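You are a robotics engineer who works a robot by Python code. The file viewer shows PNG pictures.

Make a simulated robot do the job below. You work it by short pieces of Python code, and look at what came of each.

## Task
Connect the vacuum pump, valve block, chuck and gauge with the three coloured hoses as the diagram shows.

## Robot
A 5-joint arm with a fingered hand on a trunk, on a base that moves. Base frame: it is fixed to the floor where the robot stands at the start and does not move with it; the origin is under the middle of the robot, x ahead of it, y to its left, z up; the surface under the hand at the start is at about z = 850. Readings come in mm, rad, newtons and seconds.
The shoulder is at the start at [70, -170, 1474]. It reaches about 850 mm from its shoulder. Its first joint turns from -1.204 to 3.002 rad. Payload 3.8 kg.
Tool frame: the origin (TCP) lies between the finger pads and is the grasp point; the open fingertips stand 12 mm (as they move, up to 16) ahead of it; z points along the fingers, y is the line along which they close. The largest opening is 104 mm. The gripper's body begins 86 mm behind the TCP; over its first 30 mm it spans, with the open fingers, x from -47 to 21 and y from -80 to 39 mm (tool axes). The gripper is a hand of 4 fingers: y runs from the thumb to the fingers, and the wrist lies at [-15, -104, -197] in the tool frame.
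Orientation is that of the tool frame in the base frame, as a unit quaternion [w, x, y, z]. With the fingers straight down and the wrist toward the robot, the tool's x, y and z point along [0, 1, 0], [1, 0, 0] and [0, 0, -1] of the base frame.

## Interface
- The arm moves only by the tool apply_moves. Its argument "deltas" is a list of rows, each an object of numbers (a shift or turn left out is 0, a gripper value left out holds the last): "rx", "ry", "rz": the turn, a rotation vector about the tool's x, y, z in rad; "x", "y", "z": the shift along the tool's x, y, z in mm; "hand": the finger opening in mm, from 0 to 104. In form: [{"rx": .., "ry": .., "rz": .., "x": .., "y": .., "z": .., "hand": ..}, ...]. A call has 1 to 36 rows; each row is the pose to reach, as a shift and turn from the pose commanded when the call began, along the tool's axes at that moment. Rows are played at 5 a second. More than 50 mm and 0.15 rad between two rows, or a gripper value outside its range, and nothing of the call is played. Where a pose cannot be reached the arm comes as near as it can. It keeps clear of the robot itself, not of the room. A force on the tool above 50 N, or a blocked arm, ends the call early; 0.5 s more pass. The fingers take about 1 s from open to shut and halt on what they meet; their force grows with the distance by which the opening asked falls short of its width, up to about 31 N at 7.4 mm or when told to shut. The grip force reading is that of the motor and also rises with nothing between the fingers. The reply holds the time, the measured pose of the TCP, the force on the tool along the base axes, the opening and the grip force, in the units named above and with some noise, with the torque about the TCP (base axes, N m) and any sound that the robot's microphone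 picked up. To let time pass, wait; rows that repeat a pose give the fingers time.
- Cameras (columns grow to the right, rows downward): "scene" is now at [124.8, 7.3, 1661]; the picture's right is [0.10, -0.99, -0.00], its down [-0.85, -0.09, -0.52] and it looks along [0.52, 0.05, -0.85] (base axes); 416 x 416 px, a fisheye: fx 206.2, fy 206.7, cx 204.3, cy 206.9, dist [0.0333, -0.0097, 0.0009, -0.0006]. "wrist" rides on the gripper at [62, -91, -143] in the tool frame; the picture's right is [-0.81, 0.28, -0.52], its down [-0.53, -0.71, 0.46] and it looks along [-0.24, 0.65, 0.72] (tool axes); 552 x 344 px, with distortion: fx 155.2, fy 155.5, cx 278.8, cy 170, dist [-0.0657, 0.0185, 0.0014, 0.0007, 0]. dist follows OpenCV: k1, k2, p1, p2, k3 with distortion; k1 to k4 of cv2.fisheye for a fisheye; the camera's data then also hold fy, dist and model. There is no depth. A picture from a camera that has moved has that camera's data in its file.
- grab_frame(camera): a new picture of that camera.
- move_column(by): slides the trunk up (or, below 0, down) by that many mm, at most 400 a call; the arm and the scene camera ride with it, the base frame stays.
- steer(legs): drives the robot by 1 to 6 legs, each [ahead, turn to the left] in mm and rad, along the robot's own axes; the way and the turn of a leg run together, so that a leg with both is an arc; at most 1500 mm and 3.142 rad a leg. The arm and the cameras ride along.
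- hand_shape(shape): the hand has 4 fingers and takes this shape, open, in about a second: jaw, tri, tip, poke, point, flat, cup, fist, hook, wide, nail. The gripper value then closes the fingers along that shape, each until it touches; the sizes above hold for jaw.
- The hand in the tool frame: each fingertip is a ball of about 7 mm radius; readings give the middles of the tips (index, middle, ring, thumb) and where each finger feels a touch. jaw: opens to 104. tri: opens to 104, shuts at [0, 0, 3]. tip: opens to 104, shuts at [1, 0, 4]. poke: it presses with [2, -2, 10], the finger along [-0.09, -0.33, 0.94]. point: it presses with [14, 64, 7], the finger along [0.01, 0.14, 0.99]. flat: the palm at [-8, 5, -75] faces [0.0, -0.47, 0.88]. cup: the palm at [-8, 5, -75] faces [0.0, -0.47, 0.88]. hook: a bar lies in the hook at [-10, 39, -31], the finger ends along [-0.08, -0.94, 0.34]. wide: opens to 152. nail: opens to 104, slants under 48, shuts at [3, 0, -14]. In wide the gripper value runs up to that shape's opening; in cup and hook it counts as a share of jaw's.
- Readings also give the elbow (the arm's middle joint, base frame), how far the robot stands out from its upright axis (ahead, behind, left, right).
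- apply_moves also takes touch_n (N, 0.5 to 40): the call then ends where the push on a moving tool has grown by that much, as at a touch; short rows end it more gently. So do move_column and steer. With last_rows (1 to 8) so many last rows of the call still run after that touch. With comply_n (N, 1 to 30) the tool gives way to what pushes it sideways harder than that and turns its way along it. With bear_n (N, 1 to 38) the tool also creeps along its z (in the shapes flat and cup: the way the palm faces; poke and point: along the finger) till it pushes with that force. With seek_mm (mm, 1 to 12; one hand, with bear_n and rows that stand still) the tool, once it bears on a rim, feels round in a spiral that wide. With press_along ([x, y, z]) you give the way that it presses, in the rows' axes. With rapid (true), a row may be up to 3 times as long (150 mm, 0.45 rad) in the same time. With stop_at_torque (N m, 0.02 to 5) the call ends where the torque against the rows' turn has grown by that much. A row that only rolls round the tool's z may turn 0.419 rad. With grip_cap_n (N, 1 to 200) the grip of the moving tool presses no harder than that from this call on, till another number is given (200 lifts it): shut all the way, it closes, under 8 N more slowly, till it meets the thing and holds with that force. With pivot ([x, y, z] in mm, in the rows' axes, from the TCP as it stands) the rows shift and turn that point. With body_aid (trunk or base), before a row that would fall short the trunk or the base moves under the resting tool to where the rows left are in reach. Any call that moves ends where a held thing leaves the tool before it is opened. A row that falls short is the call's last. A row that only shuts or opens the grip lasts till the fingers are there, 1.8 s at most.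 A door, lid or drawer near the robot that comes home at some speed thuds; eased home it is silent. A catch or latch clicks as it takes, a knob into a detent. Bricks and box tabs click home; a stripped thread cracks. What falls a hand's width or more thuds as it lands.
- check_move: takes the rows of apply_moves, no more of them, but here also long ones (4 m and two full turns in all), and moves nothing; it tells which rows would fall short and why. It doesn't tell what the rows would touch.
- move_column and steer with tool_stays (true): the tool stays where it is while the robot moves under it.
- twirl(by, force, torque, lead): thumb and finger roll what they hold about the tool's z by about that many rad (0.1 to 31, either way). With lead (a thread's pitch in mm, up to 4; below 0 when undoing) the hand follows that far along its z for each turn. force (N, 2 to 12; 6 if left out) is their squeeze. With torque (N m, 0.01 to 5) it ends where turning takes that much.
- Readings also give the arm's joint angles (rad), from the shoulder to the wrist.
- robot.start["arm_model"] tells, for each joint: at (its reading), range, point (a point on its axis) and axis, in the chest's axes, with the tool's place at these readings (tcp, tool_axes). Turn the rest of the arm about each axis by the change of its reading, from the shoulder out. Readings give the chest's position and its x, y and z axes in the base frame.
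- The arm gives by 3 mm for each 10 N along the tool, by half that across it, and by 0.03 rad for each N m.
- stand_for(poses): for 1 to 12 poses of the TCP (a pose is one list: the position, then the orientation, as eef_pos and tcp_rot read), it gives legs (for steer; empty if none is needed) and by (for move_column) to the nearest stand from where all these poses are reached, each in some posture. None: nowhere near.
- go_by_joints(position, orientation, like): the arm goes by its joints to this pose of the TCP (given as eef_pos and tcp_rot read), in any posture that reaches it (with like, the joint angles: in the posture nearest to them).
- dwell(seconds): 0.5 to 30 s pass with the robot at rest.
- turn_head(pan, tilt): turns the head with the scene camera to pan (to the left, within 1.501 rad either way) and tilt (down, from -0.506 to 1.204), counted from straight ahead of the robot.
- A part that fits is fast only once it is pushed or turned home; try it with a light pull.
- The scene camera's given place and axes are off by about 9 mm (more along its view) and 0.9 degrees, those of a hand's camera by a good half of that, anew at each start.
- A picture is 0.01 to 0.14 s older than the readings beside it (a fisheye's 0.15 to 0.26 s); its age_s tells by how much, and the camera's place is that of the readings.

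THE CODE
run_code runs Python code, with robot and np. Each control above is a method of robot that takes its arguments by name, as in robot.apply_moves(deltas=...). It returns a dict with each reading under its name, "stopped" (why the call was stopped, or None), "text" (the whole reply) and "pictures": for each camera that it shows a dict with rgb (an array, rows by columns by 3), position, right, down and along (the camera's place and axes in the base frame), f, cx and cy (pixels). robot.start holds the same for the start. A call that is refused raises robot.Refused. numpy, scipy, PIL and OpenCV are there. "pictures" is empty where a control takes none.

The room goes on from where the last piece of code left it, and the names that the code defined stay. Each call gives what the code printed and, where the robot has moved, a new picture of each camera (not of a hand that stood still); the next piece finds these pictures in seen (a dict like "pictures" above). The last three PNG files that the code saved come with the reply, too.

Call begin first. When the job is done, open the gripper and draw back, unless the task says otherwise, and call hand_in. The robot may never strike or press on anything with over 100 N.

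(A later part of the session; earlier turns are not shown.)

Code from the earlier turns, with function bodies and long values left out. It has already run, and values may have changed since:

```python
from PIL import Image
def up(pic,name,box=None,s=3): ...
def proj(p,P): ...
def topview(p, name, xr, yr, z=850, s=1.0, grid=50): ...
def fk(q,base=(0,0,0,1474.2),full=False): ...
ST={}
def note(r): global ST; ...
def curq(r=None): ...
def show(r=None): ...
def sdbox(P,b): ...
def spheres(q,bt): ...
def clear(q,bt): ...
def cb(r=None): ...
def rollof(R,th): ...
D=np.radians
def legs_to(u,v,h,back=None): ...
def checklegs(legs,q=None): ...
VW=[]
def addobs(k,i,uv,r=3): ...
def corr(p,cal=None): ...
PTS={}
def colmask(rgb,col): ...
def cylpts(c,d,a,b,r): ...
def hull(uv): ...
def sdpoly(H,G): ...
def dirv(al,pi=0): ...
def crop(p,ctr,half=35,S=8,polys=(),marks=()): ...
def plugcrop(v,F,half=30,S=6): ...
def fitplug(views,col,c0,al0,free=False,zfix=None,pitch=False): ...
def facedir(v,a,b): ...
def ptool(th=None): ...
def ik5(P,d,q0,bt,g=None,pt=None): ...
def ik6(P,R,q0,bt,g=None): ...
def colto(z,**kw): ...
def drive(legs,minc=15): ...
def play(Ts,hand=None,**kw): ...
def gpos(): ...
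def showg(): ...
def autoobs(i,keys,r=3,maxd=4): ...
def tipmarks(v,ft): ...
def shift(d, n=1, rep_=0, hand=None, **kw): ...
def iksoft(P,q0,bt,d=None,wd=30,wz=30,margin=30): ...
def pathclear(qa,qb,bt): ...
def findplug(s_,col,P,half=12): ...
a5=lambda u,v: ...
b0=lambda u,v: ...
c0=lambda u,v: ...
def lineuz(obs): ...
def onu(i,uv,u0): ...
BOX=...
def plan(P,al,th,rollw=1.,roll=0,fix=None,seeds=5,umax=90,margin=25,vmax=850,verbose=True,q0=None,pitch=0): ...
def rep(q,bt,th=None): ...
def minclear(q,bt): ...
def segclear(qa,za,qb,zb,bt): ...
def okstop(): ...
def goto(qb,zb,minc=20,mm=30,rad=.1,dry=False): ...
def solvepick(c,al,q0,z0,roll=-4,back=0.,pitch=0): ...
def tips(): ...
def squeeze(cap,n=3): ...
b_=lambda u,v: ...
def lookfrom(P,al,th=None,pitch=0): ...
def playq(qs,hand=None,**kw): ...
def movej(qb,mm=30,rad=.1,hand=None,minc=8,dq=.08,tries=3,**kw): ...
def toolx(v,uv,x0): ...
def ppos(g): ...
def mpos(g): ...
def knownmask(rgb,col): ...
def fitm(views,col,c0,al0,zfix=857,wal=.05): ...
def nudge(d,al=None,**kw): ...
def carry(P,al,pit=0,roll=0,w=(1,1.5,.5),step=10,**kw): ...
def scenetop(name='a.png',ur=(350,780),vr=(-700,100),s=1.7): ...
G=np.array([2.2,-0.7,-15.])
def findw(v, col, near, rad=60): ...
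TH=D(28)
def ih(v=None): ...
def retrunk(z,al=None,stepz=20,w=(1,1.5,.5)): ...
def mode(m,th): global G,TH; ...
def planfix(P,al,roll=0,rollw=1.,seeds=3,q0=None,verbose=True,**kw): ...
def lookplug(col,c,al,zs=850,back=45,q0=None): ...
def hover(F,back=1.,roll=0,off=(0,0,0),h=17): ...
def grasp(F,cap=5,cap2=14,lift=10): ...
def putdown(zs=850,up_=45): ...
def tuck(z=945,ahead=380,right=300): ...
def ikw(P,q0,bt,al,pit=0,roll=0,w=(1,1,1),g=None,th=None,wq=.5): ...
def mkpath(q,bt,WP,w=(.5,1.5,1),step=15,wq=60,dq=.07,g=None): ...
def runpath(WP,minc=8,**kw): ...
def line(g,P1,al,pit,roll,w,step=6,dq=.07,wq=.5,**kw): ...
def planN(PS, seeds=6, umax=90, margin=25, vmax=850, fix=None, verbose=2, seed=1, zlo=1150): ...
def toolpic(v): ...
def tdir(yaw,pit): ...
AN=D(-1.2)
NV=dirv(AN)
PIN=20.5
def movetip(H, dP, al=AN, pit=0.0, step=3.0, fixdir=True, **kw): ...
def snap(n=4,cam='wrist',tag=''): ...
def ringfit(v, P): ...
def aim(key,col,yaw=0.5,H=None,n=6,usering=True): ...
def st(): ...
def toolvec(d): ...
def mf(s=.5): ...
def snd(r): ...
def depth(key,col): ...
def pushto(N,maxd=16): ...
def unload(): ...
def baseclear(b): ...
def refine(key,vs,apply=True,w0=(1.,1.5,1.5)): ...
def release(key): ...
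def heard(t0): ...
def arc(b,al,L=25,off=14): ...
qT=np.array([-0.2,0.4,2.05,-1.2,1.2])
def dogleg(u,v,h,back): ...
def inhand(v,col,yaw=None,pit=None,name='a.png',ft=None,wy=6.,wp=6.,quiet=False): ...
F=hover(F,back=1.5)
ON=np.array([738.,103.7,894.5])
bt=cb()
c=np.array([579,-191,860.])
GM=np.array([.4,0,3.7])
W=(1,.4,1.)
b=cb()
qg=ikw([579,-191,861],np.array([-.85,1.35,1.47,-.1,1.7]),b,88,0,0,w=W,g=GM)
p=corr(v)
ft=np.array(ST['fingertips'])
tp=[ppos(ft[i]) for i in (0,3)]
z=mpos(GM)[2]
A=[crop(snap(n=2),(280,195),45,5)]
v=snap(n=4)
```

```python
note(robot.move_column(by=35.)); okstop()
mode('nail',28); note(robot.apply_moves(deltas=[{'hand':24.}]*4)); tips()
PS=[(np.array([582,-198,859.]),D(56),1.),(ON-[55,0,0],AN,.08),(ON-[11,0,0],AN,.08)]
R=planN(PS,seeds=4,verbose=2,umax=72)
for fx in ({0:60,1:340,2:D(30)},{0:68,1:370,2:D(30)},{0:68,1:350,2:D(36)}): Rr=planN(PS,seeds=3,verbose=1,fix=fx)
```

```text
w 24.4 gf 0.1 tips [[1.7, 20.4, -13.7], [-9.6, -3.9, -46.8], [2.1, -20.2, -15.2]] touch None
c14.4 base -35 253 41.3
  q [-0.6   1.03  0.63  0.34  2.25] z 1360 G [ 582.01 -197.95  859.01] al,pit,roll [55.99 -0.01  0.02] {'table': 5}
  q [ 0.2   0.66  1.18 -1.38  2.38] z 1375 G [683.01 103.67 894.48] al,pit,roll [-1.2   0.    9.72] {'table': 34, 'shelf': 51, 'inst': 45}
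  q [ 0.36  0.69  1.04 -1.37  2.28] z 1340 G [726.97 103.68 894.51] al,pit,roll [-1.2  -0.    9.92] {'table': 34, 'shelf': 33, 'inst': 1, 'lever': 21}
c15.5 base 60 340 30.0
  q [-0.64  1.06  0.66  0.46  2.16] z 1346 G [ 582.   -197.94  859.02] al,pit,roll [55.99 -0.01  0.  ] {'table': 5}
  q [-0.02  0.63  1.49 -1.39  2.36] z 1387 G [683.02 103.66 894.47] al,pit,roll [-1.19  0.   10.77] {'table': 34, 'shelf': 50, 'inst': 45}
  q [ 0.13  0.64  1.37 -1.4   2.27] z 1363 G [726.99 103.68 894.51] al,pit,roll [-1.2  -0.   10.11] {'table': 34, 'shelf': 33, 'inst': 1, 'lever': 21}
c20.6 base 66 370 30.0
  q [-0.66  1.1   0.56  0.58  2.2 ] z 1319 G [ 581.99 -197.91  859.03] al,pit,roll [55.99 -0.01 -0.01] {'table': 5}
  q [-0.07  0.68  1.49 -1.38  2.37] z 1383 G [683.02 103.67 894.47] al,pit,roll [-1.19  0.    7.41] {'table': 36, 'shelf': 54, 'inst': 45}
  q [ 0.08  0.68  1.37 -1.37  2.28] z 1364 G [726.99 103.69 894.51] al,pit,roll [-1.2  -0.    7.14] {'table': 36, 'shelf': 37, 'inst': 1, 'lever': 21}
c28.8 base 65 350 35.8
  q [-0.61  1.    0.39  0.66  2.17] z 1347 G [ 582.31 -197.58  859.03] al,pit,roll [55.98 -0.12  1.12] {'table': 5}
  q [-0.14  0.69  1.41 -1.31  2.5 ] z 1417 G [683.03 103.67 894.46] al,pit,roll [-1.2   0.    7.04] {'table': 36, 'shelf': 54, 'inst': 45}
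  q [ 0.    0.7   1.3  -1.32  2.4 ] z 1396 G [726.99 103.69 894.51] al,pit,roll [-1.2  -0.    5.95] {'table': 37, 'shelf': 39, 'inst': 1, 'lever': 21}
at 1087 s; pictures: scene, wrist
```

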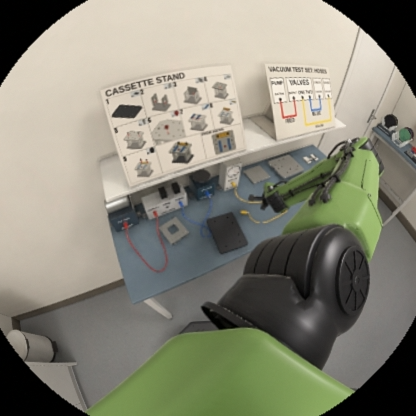

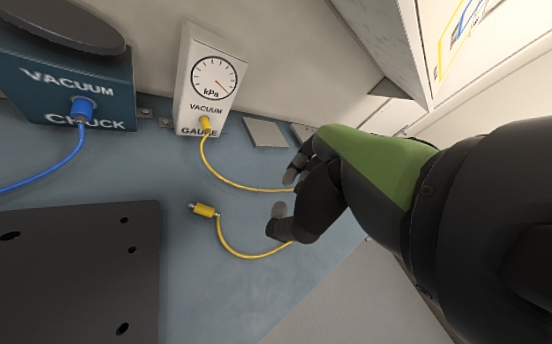

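```python
R=planN(PS,seeds=3,verbose=1,fix={0:62,1:338,2:D(29)})
bt=cb(); q=ikw([540,-80,975],np.array([-.6,.9,1.9,-1.1,1.9]),bt,45,0,0,w=(.3,.5,.5),wq=10); rep(q,bt); assert movej(q); okstop()
goto(qT,1415)
legs=legs_to(62,338,D(29)); print(np.round(legs,2),checklegs(legs)); r=drive(legs); assert r; show(); okstop()
note(robot.turn_head(pan=-0.95,tilt=0.95))
o=planfix([582,-198,859],D(56),q0=R[0][1][0][0])
```

```text
c15.5 base 62 338 29.0
  q [-0.65  1.07  0.71  0.43  2.16] z 1346 G [ 582.   -197.94  859.02] al,pit,roll [55.99 -0.01 -0.  ] {'table': 5}
  q [-0.01  0.62  1.5  -1.4   2.34] z 1384 G [683.02 103.66 894.47] al,pit,roll [-1.19  0.   11.58] {'table': 33, 'shelf': 50, 'inst': 45}
  q [ 0.14  0.62  1.39 -1.41  2.25] z 1359 G [726.99 103.68 894.51] al,pit,roll [-1.2  -0.   10.95] {'table': 34, 'shelf': 32, 'inst': 1, 'lever': 21}
  q [-0.7   1.06  2.01 -1.02  2.22] z 1423 G [540. -80. 975.] al,pit,roll [38.93 -6.66  0.1 ] {}
goto: clearance 78, 2 steps
[[  0.     1.26]
 [109.96   0.  ]
 [  0.    -1.12]] {'table': 130, 'shelf': 76, 'wall': 200, 'inst': 112, 'gauge': 312, 'lever': 122, 'disc': 196, 'pump': 105, 'motor': 102, 'brk': 108, 'leg': 36, 'cab': 527, 'edge': 71, 'wallb': 432}
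t 1100.2 stop: None | tcp(t) [591.26 309.51 966.2 ] F(t) [-0.47 -0.48 -0.3 ] M [ 0.   -0.05  0.02] w 24.4 gf 0.2 | q [-0.21  0.4   2.05 -1.19  1.21] base(t) [ 61.92 338.73] hd 29.0 z 1418.0
  c1.3 q [-0.65  1.07  0.7   0.44  2.16] base 62 339 29 z1345 al,pit,roll [56.   -0.    0.02] {'table': 5}
at 1101 s; pictures: scene, wrist
```

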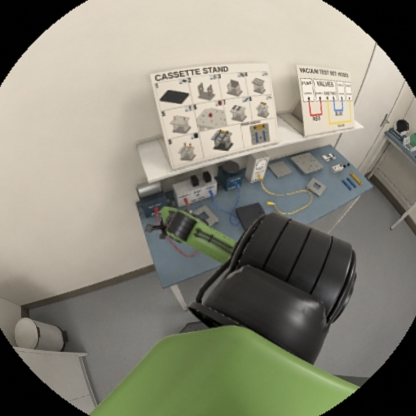

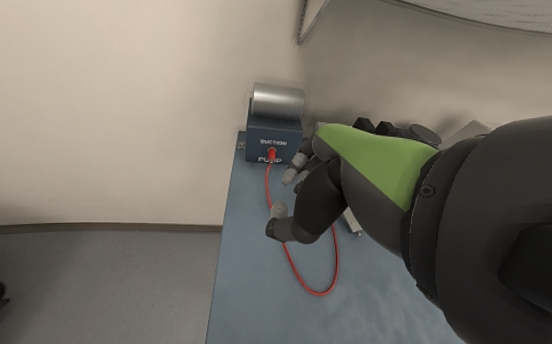

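```python
bt=cb(); q=ikw([540,-120,965],np.array([-.6,1.0,1.3,-.3,2.1]),bt,50,0,0,w=(.3,.5,.5),wq=10); rep(q,bt)
print(min((lambda T:(T[:3,:3]@G+T[:3,3])[2])(fk(curq()+(q-curq())*s,bt)) for s in np.linspace(0,1,20)))
assert movej(q,minc=30); okstop()
F=lookplug('yellow',np.array([582,-198.]),D(56),q0=o[0][1])
F=hover(F,back=1.5); showg()
```

```text
q [-0.93  1.24  0.9   0.74  2.22] z 1418 G [ 540. -120.  965.] al,pit,roll [78.1   5.67 13.77] {}
873.0714984501944
NOT MOVED, clearance 19.530429790383096
Traceback (most recent call last):
  File "code191", line 3, in <module>
    assert movej(q,minc=30); okstop()
           ~~~~~^^^^^^^^^^^
AssertionError
at 1101 s; pictures: none, as the robot has not moved
```

```python
qs=mkpath(curq(),cb(),[([570,200,975],50),([560,50,970],45),([550,-100,955],48),([555,-230,925],54)],w=(.5,.7,.5),step=20,wq=20)
print(min((lambda T:(T[:3,:3]@G+T[:3,3])[2])(fk(x,cb())) for x in qs))
```

```text
q [-0.46  0.71  2.1  -1.17  1.82] z 1418 G [570. 200. 975.] al,pit,roll [51.48 -3.26  3.31] {}
  q [-0.86  1.22  2.   -1.05  2.55] z 1418 G [560.  50. 970.] al,pit,roll [37.57 -7.07  0.02] {}
  q [-1.03  1.32  1.73 -1.03  2.65] z 1418 G [ 550.   -100.    954.99] al,pit,roll [ 27.09 -17.83 -12.52] {}
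  q [-0.89  1.16  0.98 -0.03  2.51] z 1418 G [ 555. -230.  925.] al,pit,roll [37.05 -9.06  1.86] {}
rows 53 min clearance 75
925.002315786817
at 1101 s; pictures: none, as the robot has not moved
```

```python
r=playq(qs); assert r; okstop()
F=lookplug('yellow',np.array([582,-198.]),D(56),q0=o[0][1])
F=hover(F,back=1.5); showg()
```

```text
c1.2 q [-0.65  1.07  0.71  0.43  2.16] base 62 337 29 z1346 al,pit,roll [56.   -0.    0.02] {'table': 5}
goto: clearance 47, 2 steps
found [(array([ 583., -196.,  857.]), 53, 428.25)]
{'c': array([ 582.21, -196.56,  857.  ]), 'al': 0.9338278721048162, 'L': 25.0, 'r': 7.0, 'pitch': 0.0, 'rms': 0.121} 53.50439586328839
  q [-0.63  1.05  0.72  0.39  2.16] z 1355 G [ 581.32 -197.77  859.  ] al,pit,roll [53.5  0.   0. ] {'table': 5}
goto: clearance 43, 2 steps
hover fit [ 582.3  -197.85  857.  ] 53.7 0.182 d [ 2.   -1.68  0.  ]
t 1119.5 stop: None | tcp(t) [ 583.01 -193.75  861.1 ] F(t) [-0.29  0.09 -1.1 ] M [-0.02  0.04  0.03] w 24.4 gf 0.0 | q [-0.62  1.04  0.71  0.38  2.15] base(t) [ 61.07 338.37] hd 29.0 z 1375.0
   G [ 579.42 -197.38  875.39] al,pit,roll [53.43 -0.19 -0.08]
at 1120 s; pictures: scene, wrist, a.png
```

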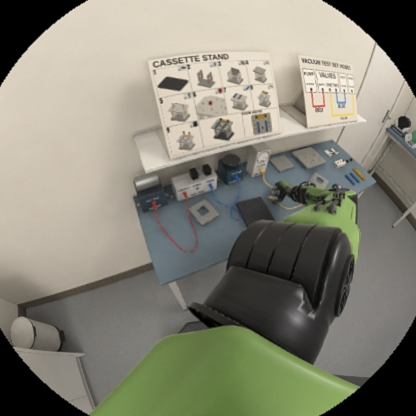

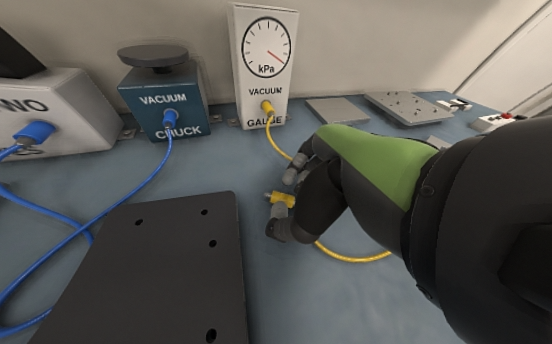

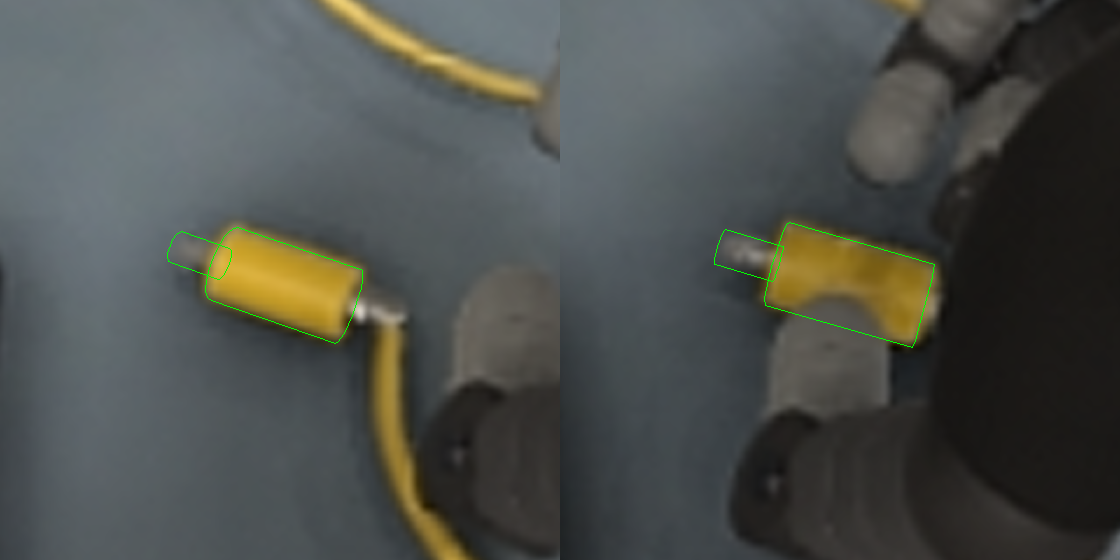

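```python
grasp(F,cap2=24)
n0=len(VW)
for i in (n0-2,n0-1): a=inhand(VW[i],'yellow',pit=0,name=None)
assert colto(cb()[3]+30); okstop(); tips()
qs=mkpath(curq(),cb(),[([590,-190,935],45),([605,-120,955],32),([625,0,955],15),([650,104,940],0)],w=(.7,2,.15),step=12,wq=20)
```

```text
t 1122.6 stop: the force on the tool changed by as much as was asked; the commanded pose is now the measured one | tcp(t) [ 584.66 -194.8   845.  ] F(t) [-0.73  0.02  3.1 ] M [ 0.03  0.03 -0.01] w 24.6 gf 0.1 | q [-0.61  1.04  0.7   0.39  2.15] base(t) [ 62.22 337.69] hd 29.0 z 1357.2
   G [ 580.97 -198.38  859.28] al,pit,roll [53.47 -0.11 -0.59]
   w 24.6 gf 0.1 tips [[1.7, 20.4, -13.7], [-9.6, -3.9, -46.8], [2.1, -20.2, -15.2]] touch [None, None, None, [-2.7, -21.6, -8.4]]
   w 9.3 gf 4.8 tips [[2.8, 11.3, -13.8], [-7.9, -3.0, -56.9], [2.3, -14.7, -14.5]] touch [[2.4, 6.1, -13.9], None, None, [1.4, -8.3, -14.3]]
   w 7.2 gf 24.0 tips [[2.9, 10.4, -13.9], [-7.9, -2.3, -58.1], [0.7, -12.9, -15.4]] touch [[4.1, 4.4, -11.3], None, None, [2.7, -7.4, -12.5]]
t 1126.4 stop: None | tcp(t) [ 583.89 -193.61  852.9 ] F(t) [ 0.61 -0.4   0.5 ] M [ 0.03 -0.01 -0.07] w 7.2 gf 24.0 | q [-0.61  1.04  0.69  0.39  2.14] base(t) [ 62.26 339.47] hd 29.0 z 1365.1
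   G [ 580.18 -197.16  867.18] al,pit,roll [53.53 -0.19 -0.7 ]
in hand c [  4.44  -1.3  -13.78] yaw 1.8 pitch 0.0 cost 4.48 mid [  2.55  -1.7  -14.15]
in hand c [  3.36  -0.84 -11.99] yaw 4.4 pitch 0.0 cost 4.38 mid [  1.8   -1.25 -14.65]
   w 7.1 gf 24.0 tips [[2.9, 10.4, -13.9], [-7.9, -2.3, -58.1], [0.7, -12.9, -15.4]] touch [[4.2, 4.7, -11.8], None, None, [2.1, -7.8, -12.0]]
  q [-0.87  1.23  0.89  0.33  2.53] z 1395 G [ 590. -190.  935.] al,pit,roll [49.1   0.37  9.21] {}
  q [-1.    1.39  1.03  0.43  2.65] z 1395 G [ 605.01 -120.    954.99] al,pit,roll [58.54  1.87 18.08] {}
  q [-0.98  1.48  1.35  0.2   2.65] z 1395 G [625.02  -0.   954.97] al,pit,roll [65.8   4.4  18.55] {'shelf': 45}
  q [-0.14  0.68  1.74 -1.52  2.37] z 1395 G [650. 104. 940.] al,pit,roll [1.91 0.2  7.98] {'shelf': 29}
rows 55 min clearance 29
at 1127 s; pictures: scene, wrist, b.png
```

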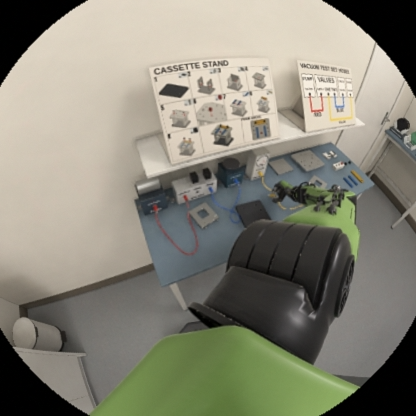

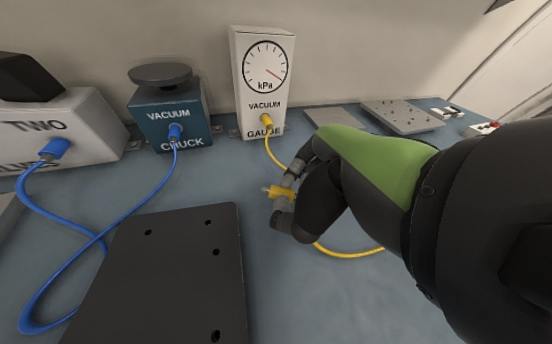

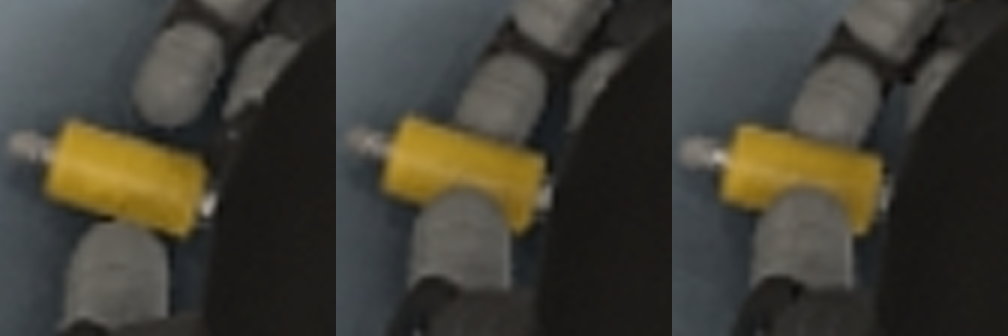

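```python
WP=[([585+k*5,-195+k*4,900+k*2],53-k*8) for k in range(1,7)]+[([625,-120,935],3),([630,0,945],0),([650,104,930],0)]
qs=mkpath(curq(),cb(),WP,w=(2,2,.1),step=14,wq=20)
P=np.array([(lambda T:np.r_[T[:3,:3]@G+T[:3,3],rollof(T[:3,:3],TH)])(fk(x,cb())) for x in qs]); print(P[::3].round())
```

```text
q [-0.7   1.09  0.84  0.23  2.35] z 1395 G [ 590. -191.  902.] al,pit,roll [46.09  0.88  3.28] {'table': 45}
  q [-0.76  1.13  0.97  0.05  2.53] z 1395 G [ 595. -187.  904.] al,pit,roll [37.92  0.76  4.96] {'table': 46}
  q [-0.8   1.16  1.08 -0.15  2.65] z 1395 G [ 600.   -183.    905.99] al,pit,roll [30.7   0.03  3.79] {'table': 50}
  q [-0.77  1.14  1.22 -0.5   2.65] z 1395 G [ 605.01 -179.    907.99] al,pit,roll [22.14 -2.64 -3.51] {'table': 53}
  q [-0.68  1.09  1.27 -0.72  2.65] z 1395 G [ 610. -175.  910.] al,pit,roll [13.44 -1.17 -7.04] {'table': 53}
  q [-0.58  1.04  1.28 -0.89  2.64] z 1395 G [ 615. -171.  912.] al,pit,roll [ 5.56  0.54 -8.93] {'table': 54}
  q [-0.53  1.03  1.47 -1.16  2.6 ] z 1395 G [ 625. -120.  935.] al,pit,roll [  3.13   0.16 -11.16] {}
  q [-0.33  0.87  1.7  -1.47  2.49] z 1395 G [630.  -0. 945.] al,pit,roll [ 0.07  0.11 -3.48] {'shelf': 44}
  q [-0.13  0.66  1.71 -1.51  2.39] z 1395 G [650. 104. 930.] al,pit,roll [0.02 0.05 9.13] {'shelf': 37}
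rows 44 min clearance 37
[[ 585. -196.  898.   52.    0.    0.]
 [ 590. -191.  902.   46.    1.    3.]
 [ 595. -187.  904.   38.    1.    5.]
 [ 600. -183.  906.   31.    0.    4.]
 [ 604. -181.  906.   26.   -2.   -1.]
 [ 607. -178.  908.   20.   -2.   -4.]
 [ 610. -175.  910.   13.   -1.   -7.]
 [ 615. -171.  912.    6.    1.   -9.]
 [ 621. -140.  926.    4.    0.  -10.]
 [ 626. -107.  936.    3.    0.  -11.]
 [ 627.  -67.  939.    2.    0.   -9.]
 [ 629.  -27.  943.    1.    0.   -6.]
 [ 632.   13.  943.    0.    0.   -2.]
 [ 640.   52.  937.    0.    0.    3.]
 [ 647.   91.  932.    0.    0.    8.]]
at 1127 s; pictures: none, as the robot has not moved
```

```python
r=playq(qs[:29]); assert r; okstop(); tips(); im1=scenetop(None,(380,800),(-560,240),1.)
qs2=mkpath(curq(),cb(),WP[-2:],w=(2,2,.1),step=12,wq=20)
r=playq(qs2); assert r; okstop(); print(mf()); showg(); tips()
vA=snap(n=6); up(vA,'b.png',s=2); H=inhand(vA,'yellow',yaw=3.)
im2=scenetop(None,(380,800),(-560,240),1.); Image.fromarray(np.hstack([im1,im2])).save('c.png')
```

```text
w 6.5 gf 23.8 tips [[4.6, 9.5, -14.5], [-7.9, -2.3, -58.1], [3.2, -12.7, -14.7]] touch [[4.7, 6.4, -13.4], None, None, [3.6, -8.1, -12.8]]
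  q [-0.33  0.87  1.69 -1.46  2.49] z 1397 G [630.  -0. 945.] al,pit,roll [ 0.06  0.1  -3.19] {'shelf': 43}
  q [-0.12  0.66  1.7  -1.5   2.39] z 1397 G [650. 104. 930.] al,pit,roll [0.02 0.04 9.34] {'shelf': 37}
rows 17 min clearance 37
[-0.03  0.06 -0.47]
t 1138.3 stop: None | tcp(t) [655.81 105.86 914.7 ] F(t) [-1.18  0.58  0.7 ] M [-0.01 -0.03 -0.02] w 6.3 gf 24.0 | q [-0.12  0.66  1.69 -1.5   2.39] base(t) [ 62.06 338.17] hd 29.0 z 1398.0
   G [650.67 104.18 928.88] al,pit,roll [-0.    0.15  9.56]
   w 6.3 gf 24.0 tips [[2.5, 9.8, -13.5], [-7.9, -2.3, -58.1], [2.0, -12.7, -15.1]] touch [[4.3, 6.4, -13.5], None, None, [2.8, -8.3, -12.9]]
in hand c [  3.81  -1.01 -12.14] yaw 3.0 pitch 5.0 cost 5.71 mid [  2.25  -1.45 -14.3 ]
at 1138 s; pictures: scene, wrist, b.png, a.png, c.png
```

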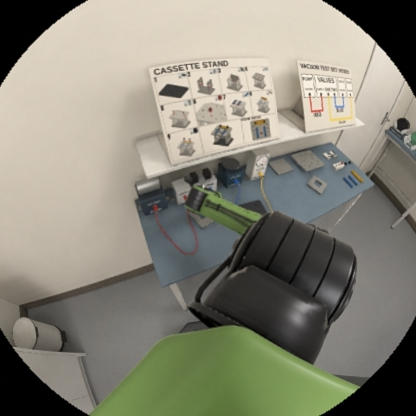

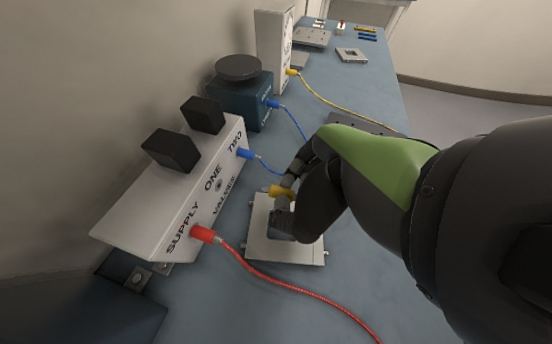

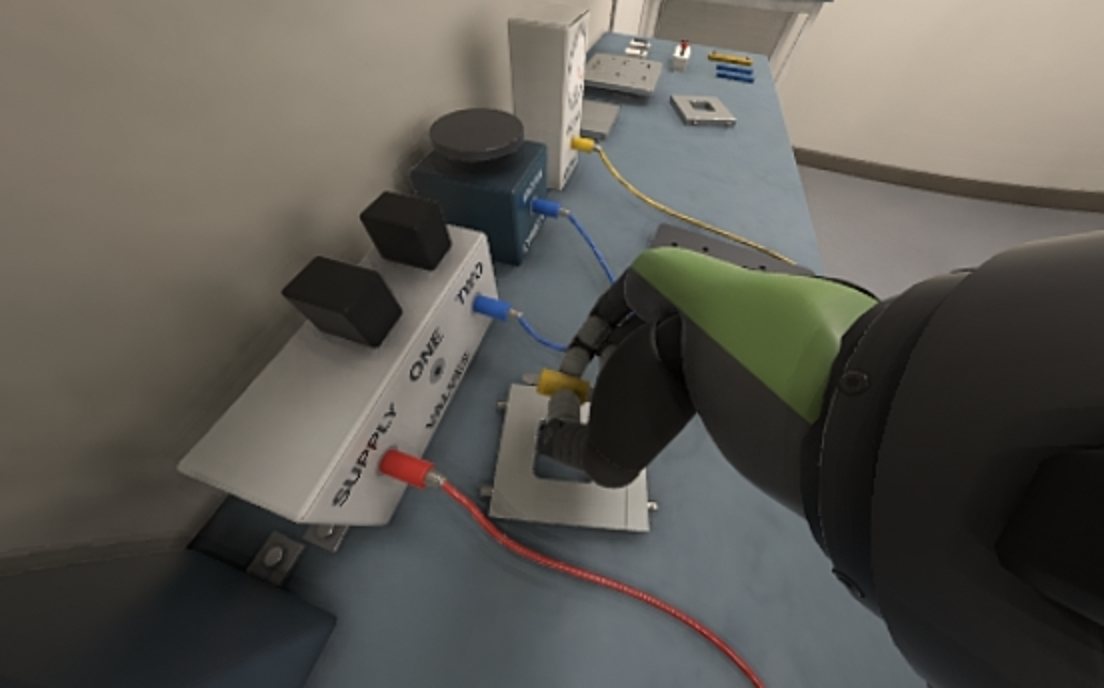

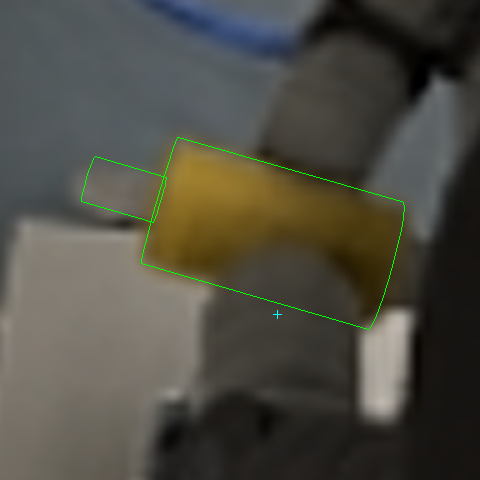

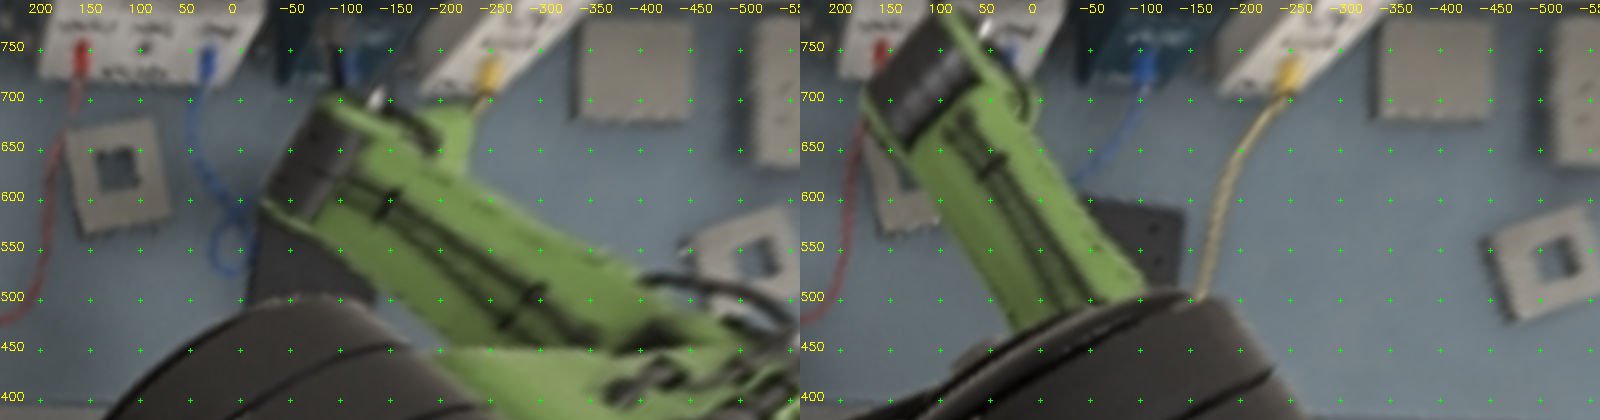

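```python
PTS['one']=np.array([738.,103.7,894.5])
assert colto(cb()[3]-22); okstop()
runpath([([680,103.7,897],-1.2)],w=(2,2,.1),step=8); squeeze(30,2); vB=snap(n=6,tag='one')
refine('one',[vA,vB],w0=(.7,1,1))
H,e=aim('one','yellow',yaw=2.5); print(mf())
r=movetip(H,e-14*NV,step=4,touch_n=3.); okstop(); print(mf())
H,e=aim('one','yellow',yaw=2.5); showg(); tips(); print({k:round(x) for k,x in clear(curq(),cb()).items()}); up(VW[-1],'b.png',(150,100,400,300),4)
```

```text
q [-0.02  0.63  1.55 -1.43  2.35] z 1376 G [680.  103.7 897. ] al,pit,roll [-1.16  0.44 10.91] {'table': 36, 'shelf': 51, 'inst': 48}
rows 4 min clearance 36
   w 5.3 gf 30.3 tips [[2.5, 9.8, -13.5], [-7.9, -2.3, -58.1], [2.5, -13.2, -14.8]] touch [[3.5, 4.1, -11.0], None, None, [4.1, -8.9, -11.9]]
   off [-1.13  0.39] rms 4.5
   off [-1.06 -0.87] rms 4.4
one [738.84 104.02 895.26] [ 0.28 -0.62  0.09  0.62]
in hand c [  4.3   -1.28 -12.31] yaw 2.5 pitch 6.6 cost 5.19 mid [  2.5   -1.7  -14.15]
ring px off [-0.09 -0.62] rms 4.2 | hole-tip: gap 35.0 left 1.0 up -1.8 | plug al 0.2 pit 7.3
[-0.29  0.14  0.09]
[-0.24 -0.15 -0.21]
in hand c [  4.2   -0.93 -12.27] yaw 2.5 pitch 5.9 cost 7.25 mid [  2.95  -1.35 -14.3 ]
ring px off [-0.22  2.01] rms 9.7 | hole-tip: gap 13.4 left 2.5 up -0.0 | plug al -1.1 pit -0.7
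t 1143.9 stop: None | tcp(t) [705.06 105.34 883.7 ] F(t) [-0.06 -0.19 -0.3 ] M [0.01 0.02 0.01] w 5.0 gf 30.3 | q [ 0.14  0.6   1.4  -1.53  2.21] base(t) [ 61.58 338.  ] hd 29.0 z 1375.8
   G [701.62 104.02 898.42] al,pit,roll [-2.75 -6.85  8.77]
   w 5.0 gf 30.3 tips [[2.7, 9.0, -13.3], [-7.9, -2.3, -58.1], [3.2, -11.7, -15.3]] touch [[3.8, 6.8, -12.4], None, None, [4.0, -7.2, -12.6]]
{'table': 44, 'shelf': 21, 'wall': 106, 'inst': 24, 'gauge': 236, 'lever': 44, 'disc': 103, 'pump': 88, 'motor': 74, 'brk': 75}
at 1144 s; pictures: scene, wrist, a.png, b.png
```

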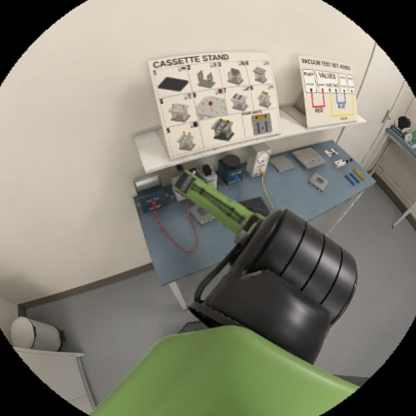

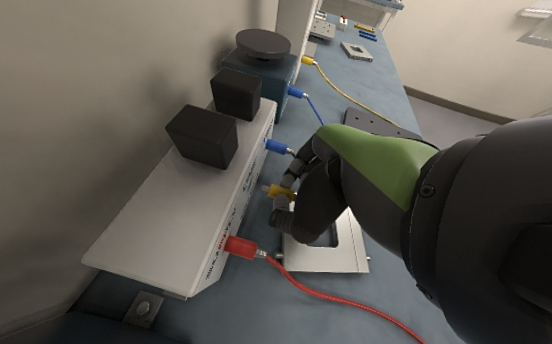

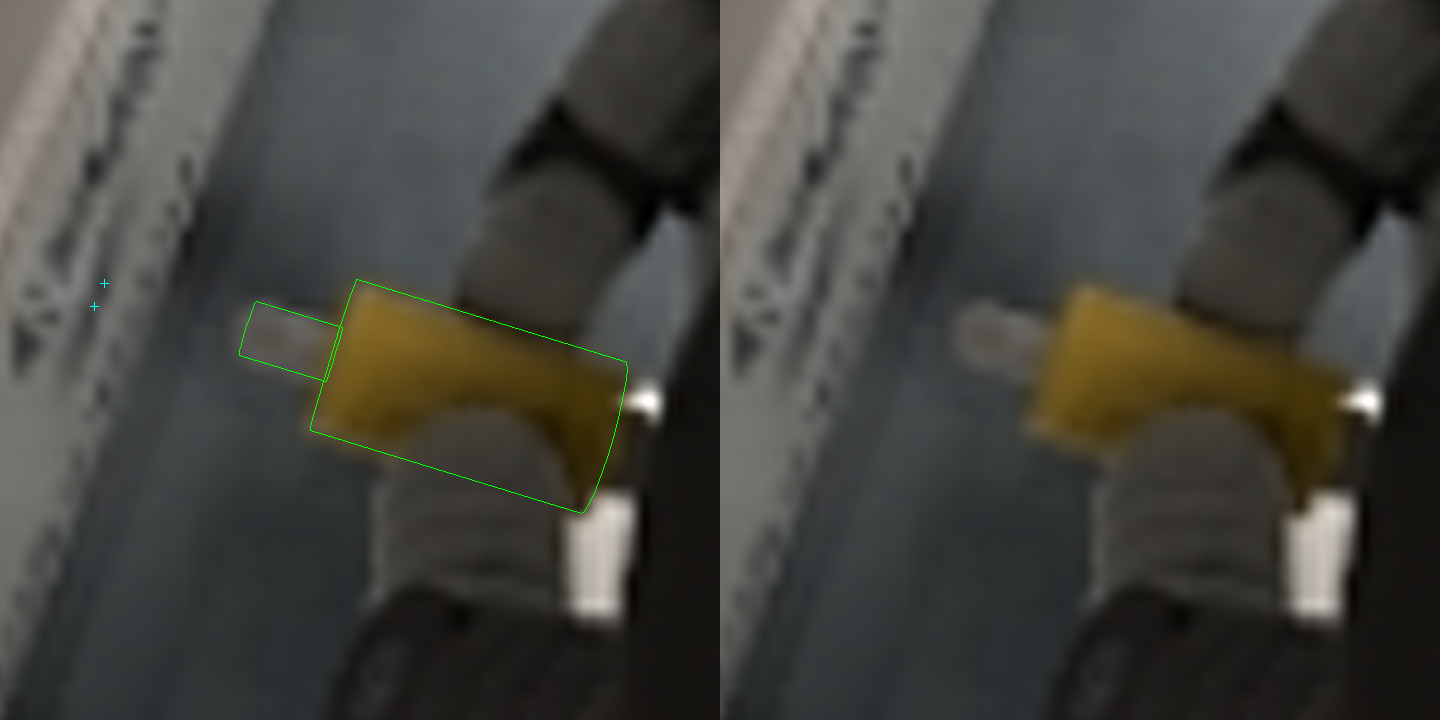

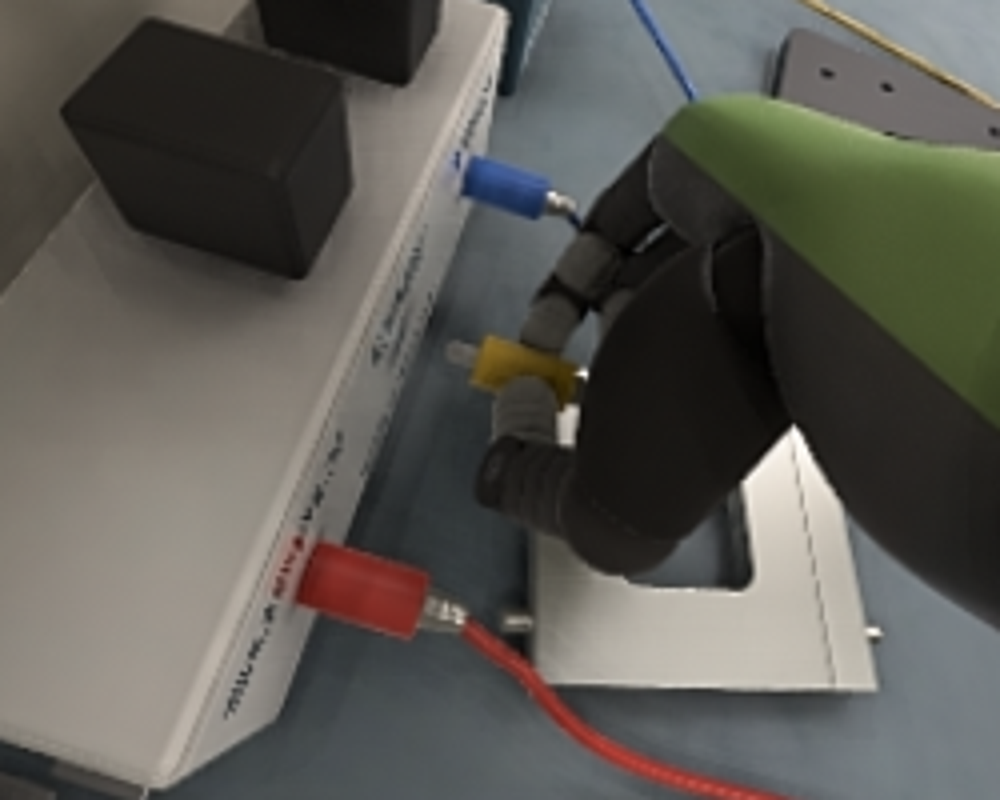

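```python
bt=cb(); g=H['c']+PIN*H['d']
for z in (bt[3],bt[3]-40):
  b=bt.copy(); b[3]=z
  for pit in (0,3):
    q,er=ik5(PTS['one']+11*NV,dirv(AN,D(pit)),curq(),b,g=g,pt=H['d']); rep(q,b); T,S=spheres(q,b); d=sdbox(S[:,:3],BOX['shelf'])-S[:,3]; print('    ',S[d.argmin()],d.min())
```

```text
q [ 0.22  0.59  1.28 -1.46  2.18] z 1376 G [726.45 103.86 897.  ] al,pit,roll [-2.61 -6.23 10.18] {'table': 41, 'shelf': 19, 'inst': -1, 'lever': 20}
     [ 648.13  182.62 1075.64   50.  ] 19.357306733285668
  q [ 0.19  0.6   1.31 -1.42  2.22] z 1376 G [726.39 103.84 895.77] al,pit,roll [-2.51 -3.25 11.11] {'table': 37, 'shelf': 24, 'inst': 0, 'lever': 21}
     [ 638.72  180.09 1071.12   50.  ] 24.00411155227114
  q [ 0.22  0.63  1.4  -1.59  2.16] z 1336 G [726.45 103.93 897.01] al,pit,roll [-2.84 -6.17  7.99] {'table': 42, 'shelf': 22, 'inst': -1, 'lever': 19}
     [ 648.28  189.42 1072.6    50.  ] 22.399574402135613
  q [ 0.19  0.63  1.43 -1.55  2.21] z 1336 G [726.39 103.9  895.78] al,pit,roll [-2.76 -3.19  8.82] {'table': 38, 'shelf': 27, 'inst': 0, 'lever': 21}
     [ 639.03  187.31 1068.01   50.  ] 27.08908585104784
at 1144 s; pictures: none, as the robot has not moved
```

```python
H,e=aim('one','yellow',yaw=2.5,usering=False)
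r=movetip(H,e-4*NV,step=3,touch_n=3.); okstop(); note(robot.dwell(seconds=.5))
H,e=aim('one','yellow',yaw=2.5,usering=False); im=Image.open('a.png').copy(); im.save('b.png')
r=movetip(H,np.clip(e-(e@NV)*NV,-1.5,1.5)*.7+(e@NV-1.5)*NV,step=1.5,fixdir=False); okstop()
t0=ST['time_s']; pushto(6,9); depth('one','yellow'); pushto(13.5,11); depth('one','yellow'); print(heard(t0))
H2,e=aim('one','yellow',yaw=2.5,usering=False); tips()
```

```text
in hand c [  4.29  -0.93 -12.35] yaw 2.5 pitch 5.9 cost 7.89 mid [  2.95  -1.35 -14.3 ]
ring px off [-0.2   1.95] rms 9.4 | hole-tip: gap 13.8 left 0.6 up 0.8 | plug al -1.1 pit -0.7
in hand c [  4.35  -0.95 -12.38] yaw 2.5 pitch 7.1 cost 8.12 mid [  2.95  -1.35 -14.3 ]
ring px off [0.47 0.65] rms 8.9 | hole-tip: gap 3.8 left -0.1 up -0.4 | plug al -1.2 pit 1.1
   push 2.6 [-2.65  0.39  0.78] []
   push 4.1 [-3.31  0.02  0.34] []
   push 5.3 [-5.24  0.27 -0.05] []
   push 6.3 [-6.11  0.63  0.24] []
   body front beyond panel -7.1 c in hand [  3.68  -1.03 -12.52]
   push 3.0 [-8.65 -0.06  0.3 ] []
   push 5.2 [-10.51  -0.18   0.8 ] []
   push 6.5 [-11.64   0.26   1.77] []
   push 7.5 [-12.49  -0.02   1.54] []
   push 8.5 [-9.9  -0.12  0.86] ['heard: snap']
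   push 10.2 [-10.88  -0.88  -1.39] []
   push 11.3 [-12.82  -0.72   0.65] []
   body front beyond panel 0.1 c in hand [  2.49  -0.85 -12.58]
[(1158.6, 'heard: snap')]
in hand c [  2.54  -0.84 -12.51] yaw 2.5 pitch 11.1 cost 2.56 mid [  1.85  -1.3  -14.35]
ring px off [0.14 0.13] rms 9.5 | hole-tip: gap -8.1 left 0.7 up -1.7 | plug al -2.3 pit 4.8
   w 5.3 gf 29.8 tips [[2.5, 9.7, -12.4], [-7.9, -2.3, -58.1], [1.2, -12.3, -16.3]] touch [[3.6, 6.4, -11.8], None, None, [3.2, -8.3, -11.6]]
at 1162 s; pictures: scene, wrist, b.png, a.png
```

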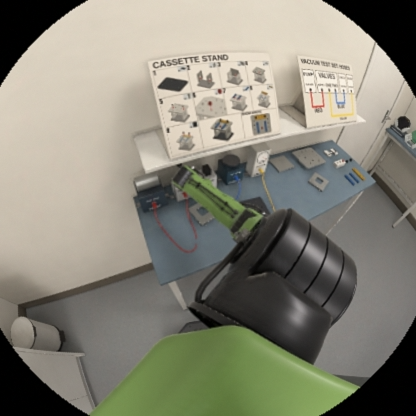

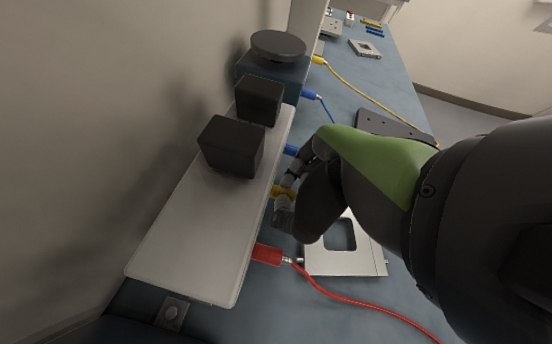

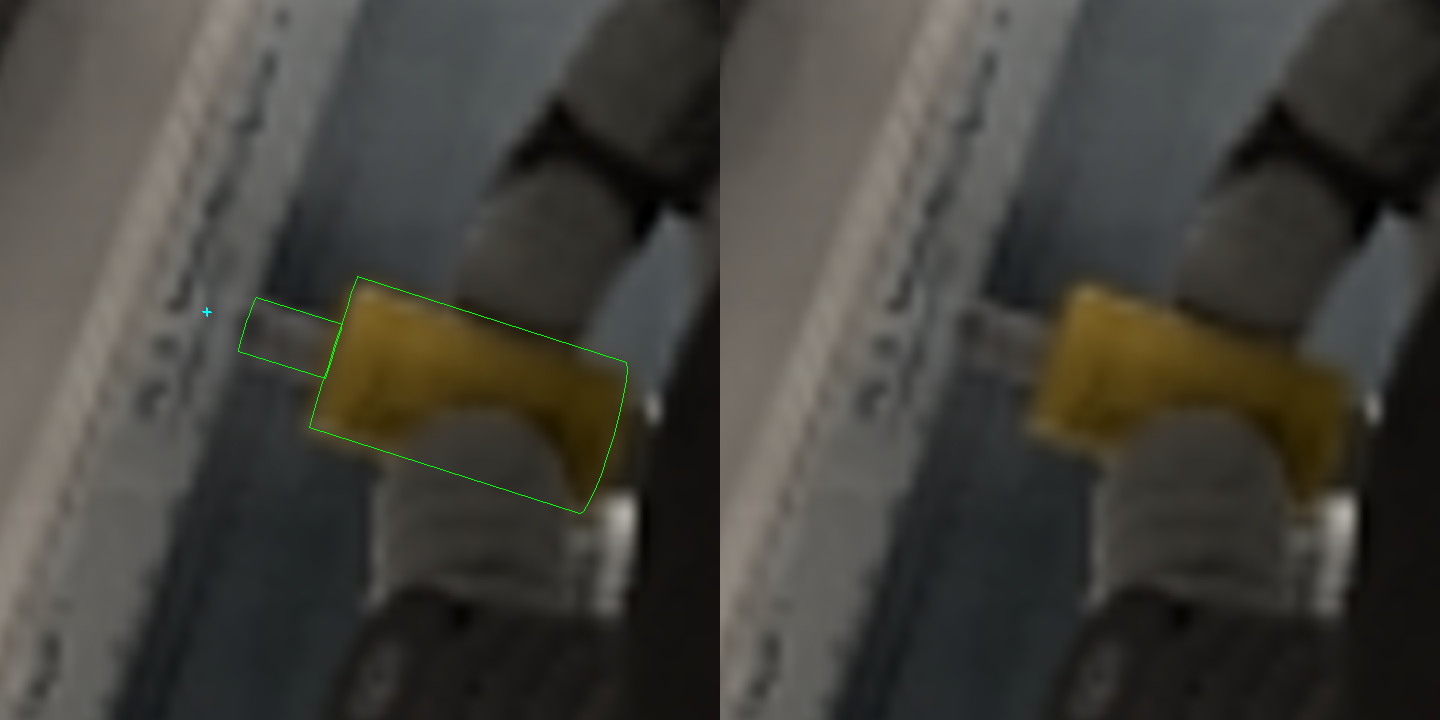

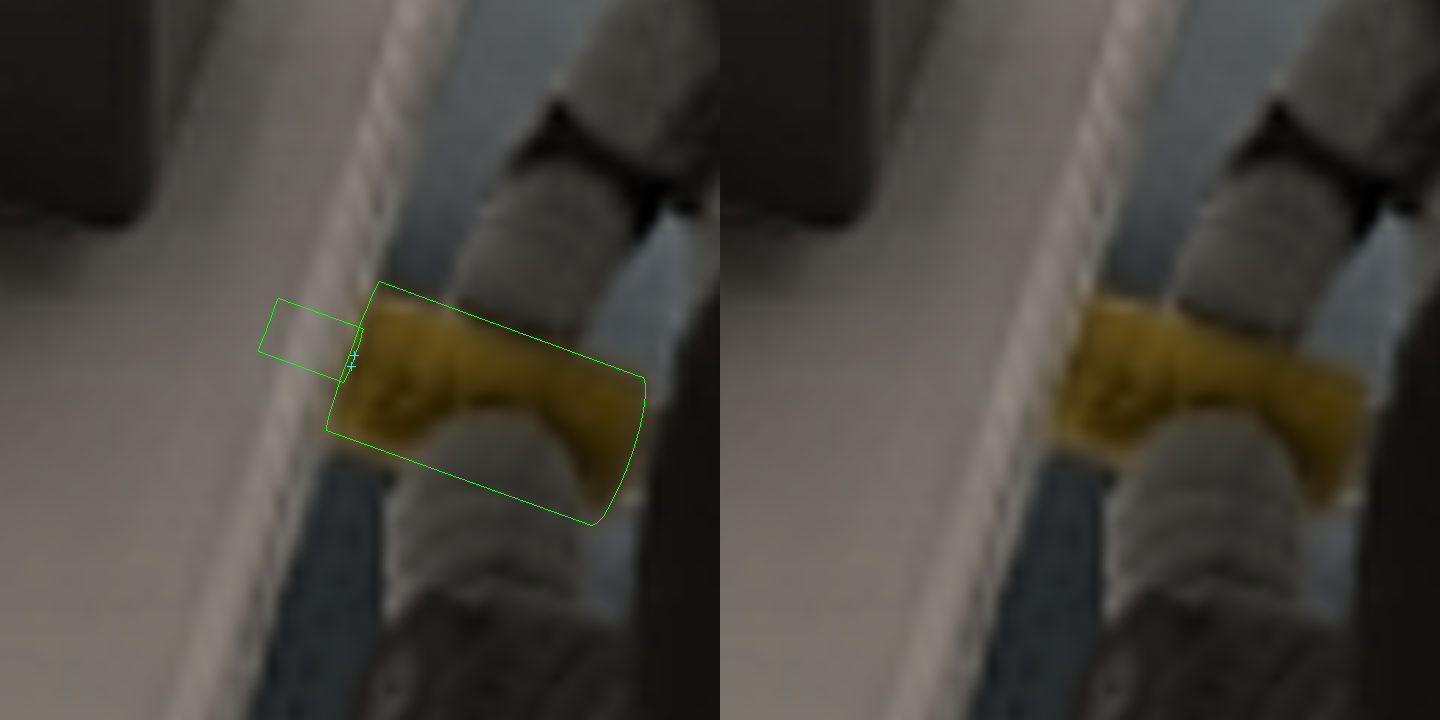

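```python
pushto(16,5); unload()
r=movetip(H,-2.5*NV,step=1.3,fixdir=False); print(mf()); depth('one','yellow')
r=movetip(H,1.*NV,step=1,fixdir=False); note(robot.apply_moves(deltas=[{'hand':22.}]*2)); tips(); print(mf())
g=H['c']+PIN*H['d']; bt=cb(); P0=mpos(g); q=curq()
for dP,pit in ((-5*NV+[0,0,13],6),(-40*NV+[0,0,24],10),(-90*NV+[0,0,40],10)):
    q,er=ik5(P0+dP,dirv(AN,D(pit)),q,bt,g=g,pt=H['d']); rep(q,bt)
```

```text
push 1.4 [-16.94   1.33   1.1 ] []
   unload [-8.77 -0.83 -1.13]
   unload [-1.58  0.6  -0.23]
[ 0.71  0.31 -1.73]
   body front beyond panel -0.2 c in hand [  4.42  -1.57 -12.74]
   w 22.8 gf 0.1 tips [[1.3, 18.7, -12.5], [-8.2, -3.9, -48.4], [2.1, -19.0, -15.5]] touch None
[-0.15 -0.15  0.16]
  q [ 0.13  0.62  1.41 -1.45  2.26] z 1376 G [716.66 105.8  909.3 ] al,pit,roll [-2.33 -1.46 10.61] {'table': 50, 'shelf': 17, 'inst': 11, 'lever': 31}
  q [-0.03  0.65  1.62 -1.48  2.39] z 1376 G [681.79 106.52 918.66] al,pit,roll [-2.29  2.53 10.98] {'table': 56, 'shelf': 40, 'inst': 47}
  q [-0.18  0.69  1.84 -1.59  2.49] z 1376 G [631.8  107.61 934.67] al,pit,roll [-2.49  2.57  9.49] {'shelf': 37}
at 1170 s; pictures: scene, wrist
```

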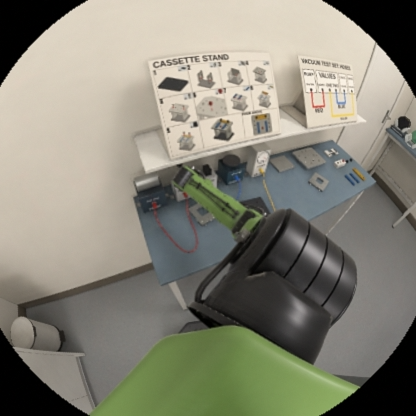

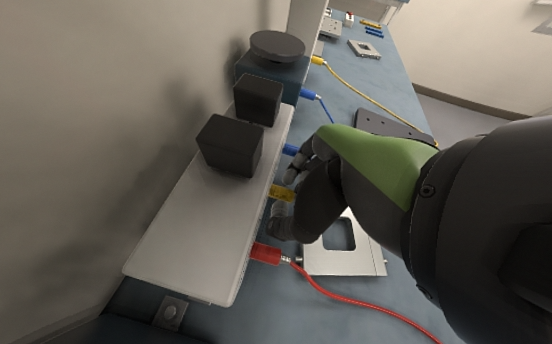

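```python
r=movetip(H,-5*NV+[0,0,13],pit=D(6),step=3,touch_n=3.); okstop()
r=movetip(H,-35*NV+[0,0,11],pit=D(10),step=5,touch_n=3.); okstop(); note(robot.dwell(seconds=1.))
v=snap(n=5,tag='one done'); p=corr(v)
Image.fromarray(crop(p,proj(p,PTS['one']-15*NV)+[0,12],75,7,[hull(proj(p,cylpts(PTS[k],NV,-25,0,7))) for k in ('one','two','sup')])).save('a.png')
r=movetip(H,-60*NV+[0,0,25],pit=D(10),step=10,touch_n=3.); okstop(); note(robot.dwell(seconds=.5))
v=snap(n=5); up(v,'b.png',s=2); print(heard(t0)); showg()
```

```text
[(1158.6, 'heard: snap')]
t 1178.3 stop: None | tcp(t) [628.23 107.89 928.8 ] F(t) [1.26 0.65 0.7 ] M [ 0.01 -0.01 -0.02] w 22.8 gf 0.1 | q [-0.21  0.71  1.89 -1.63  2.51] base(t) [ 61.67 338.6 ] hd 29.0 z 1376.1
   G [622.43 106.64 942.77] al,pit,roll [-2.34  2.63  8.79]
at 1178 s; pictures: scene, wrist, a.png, b.png
```

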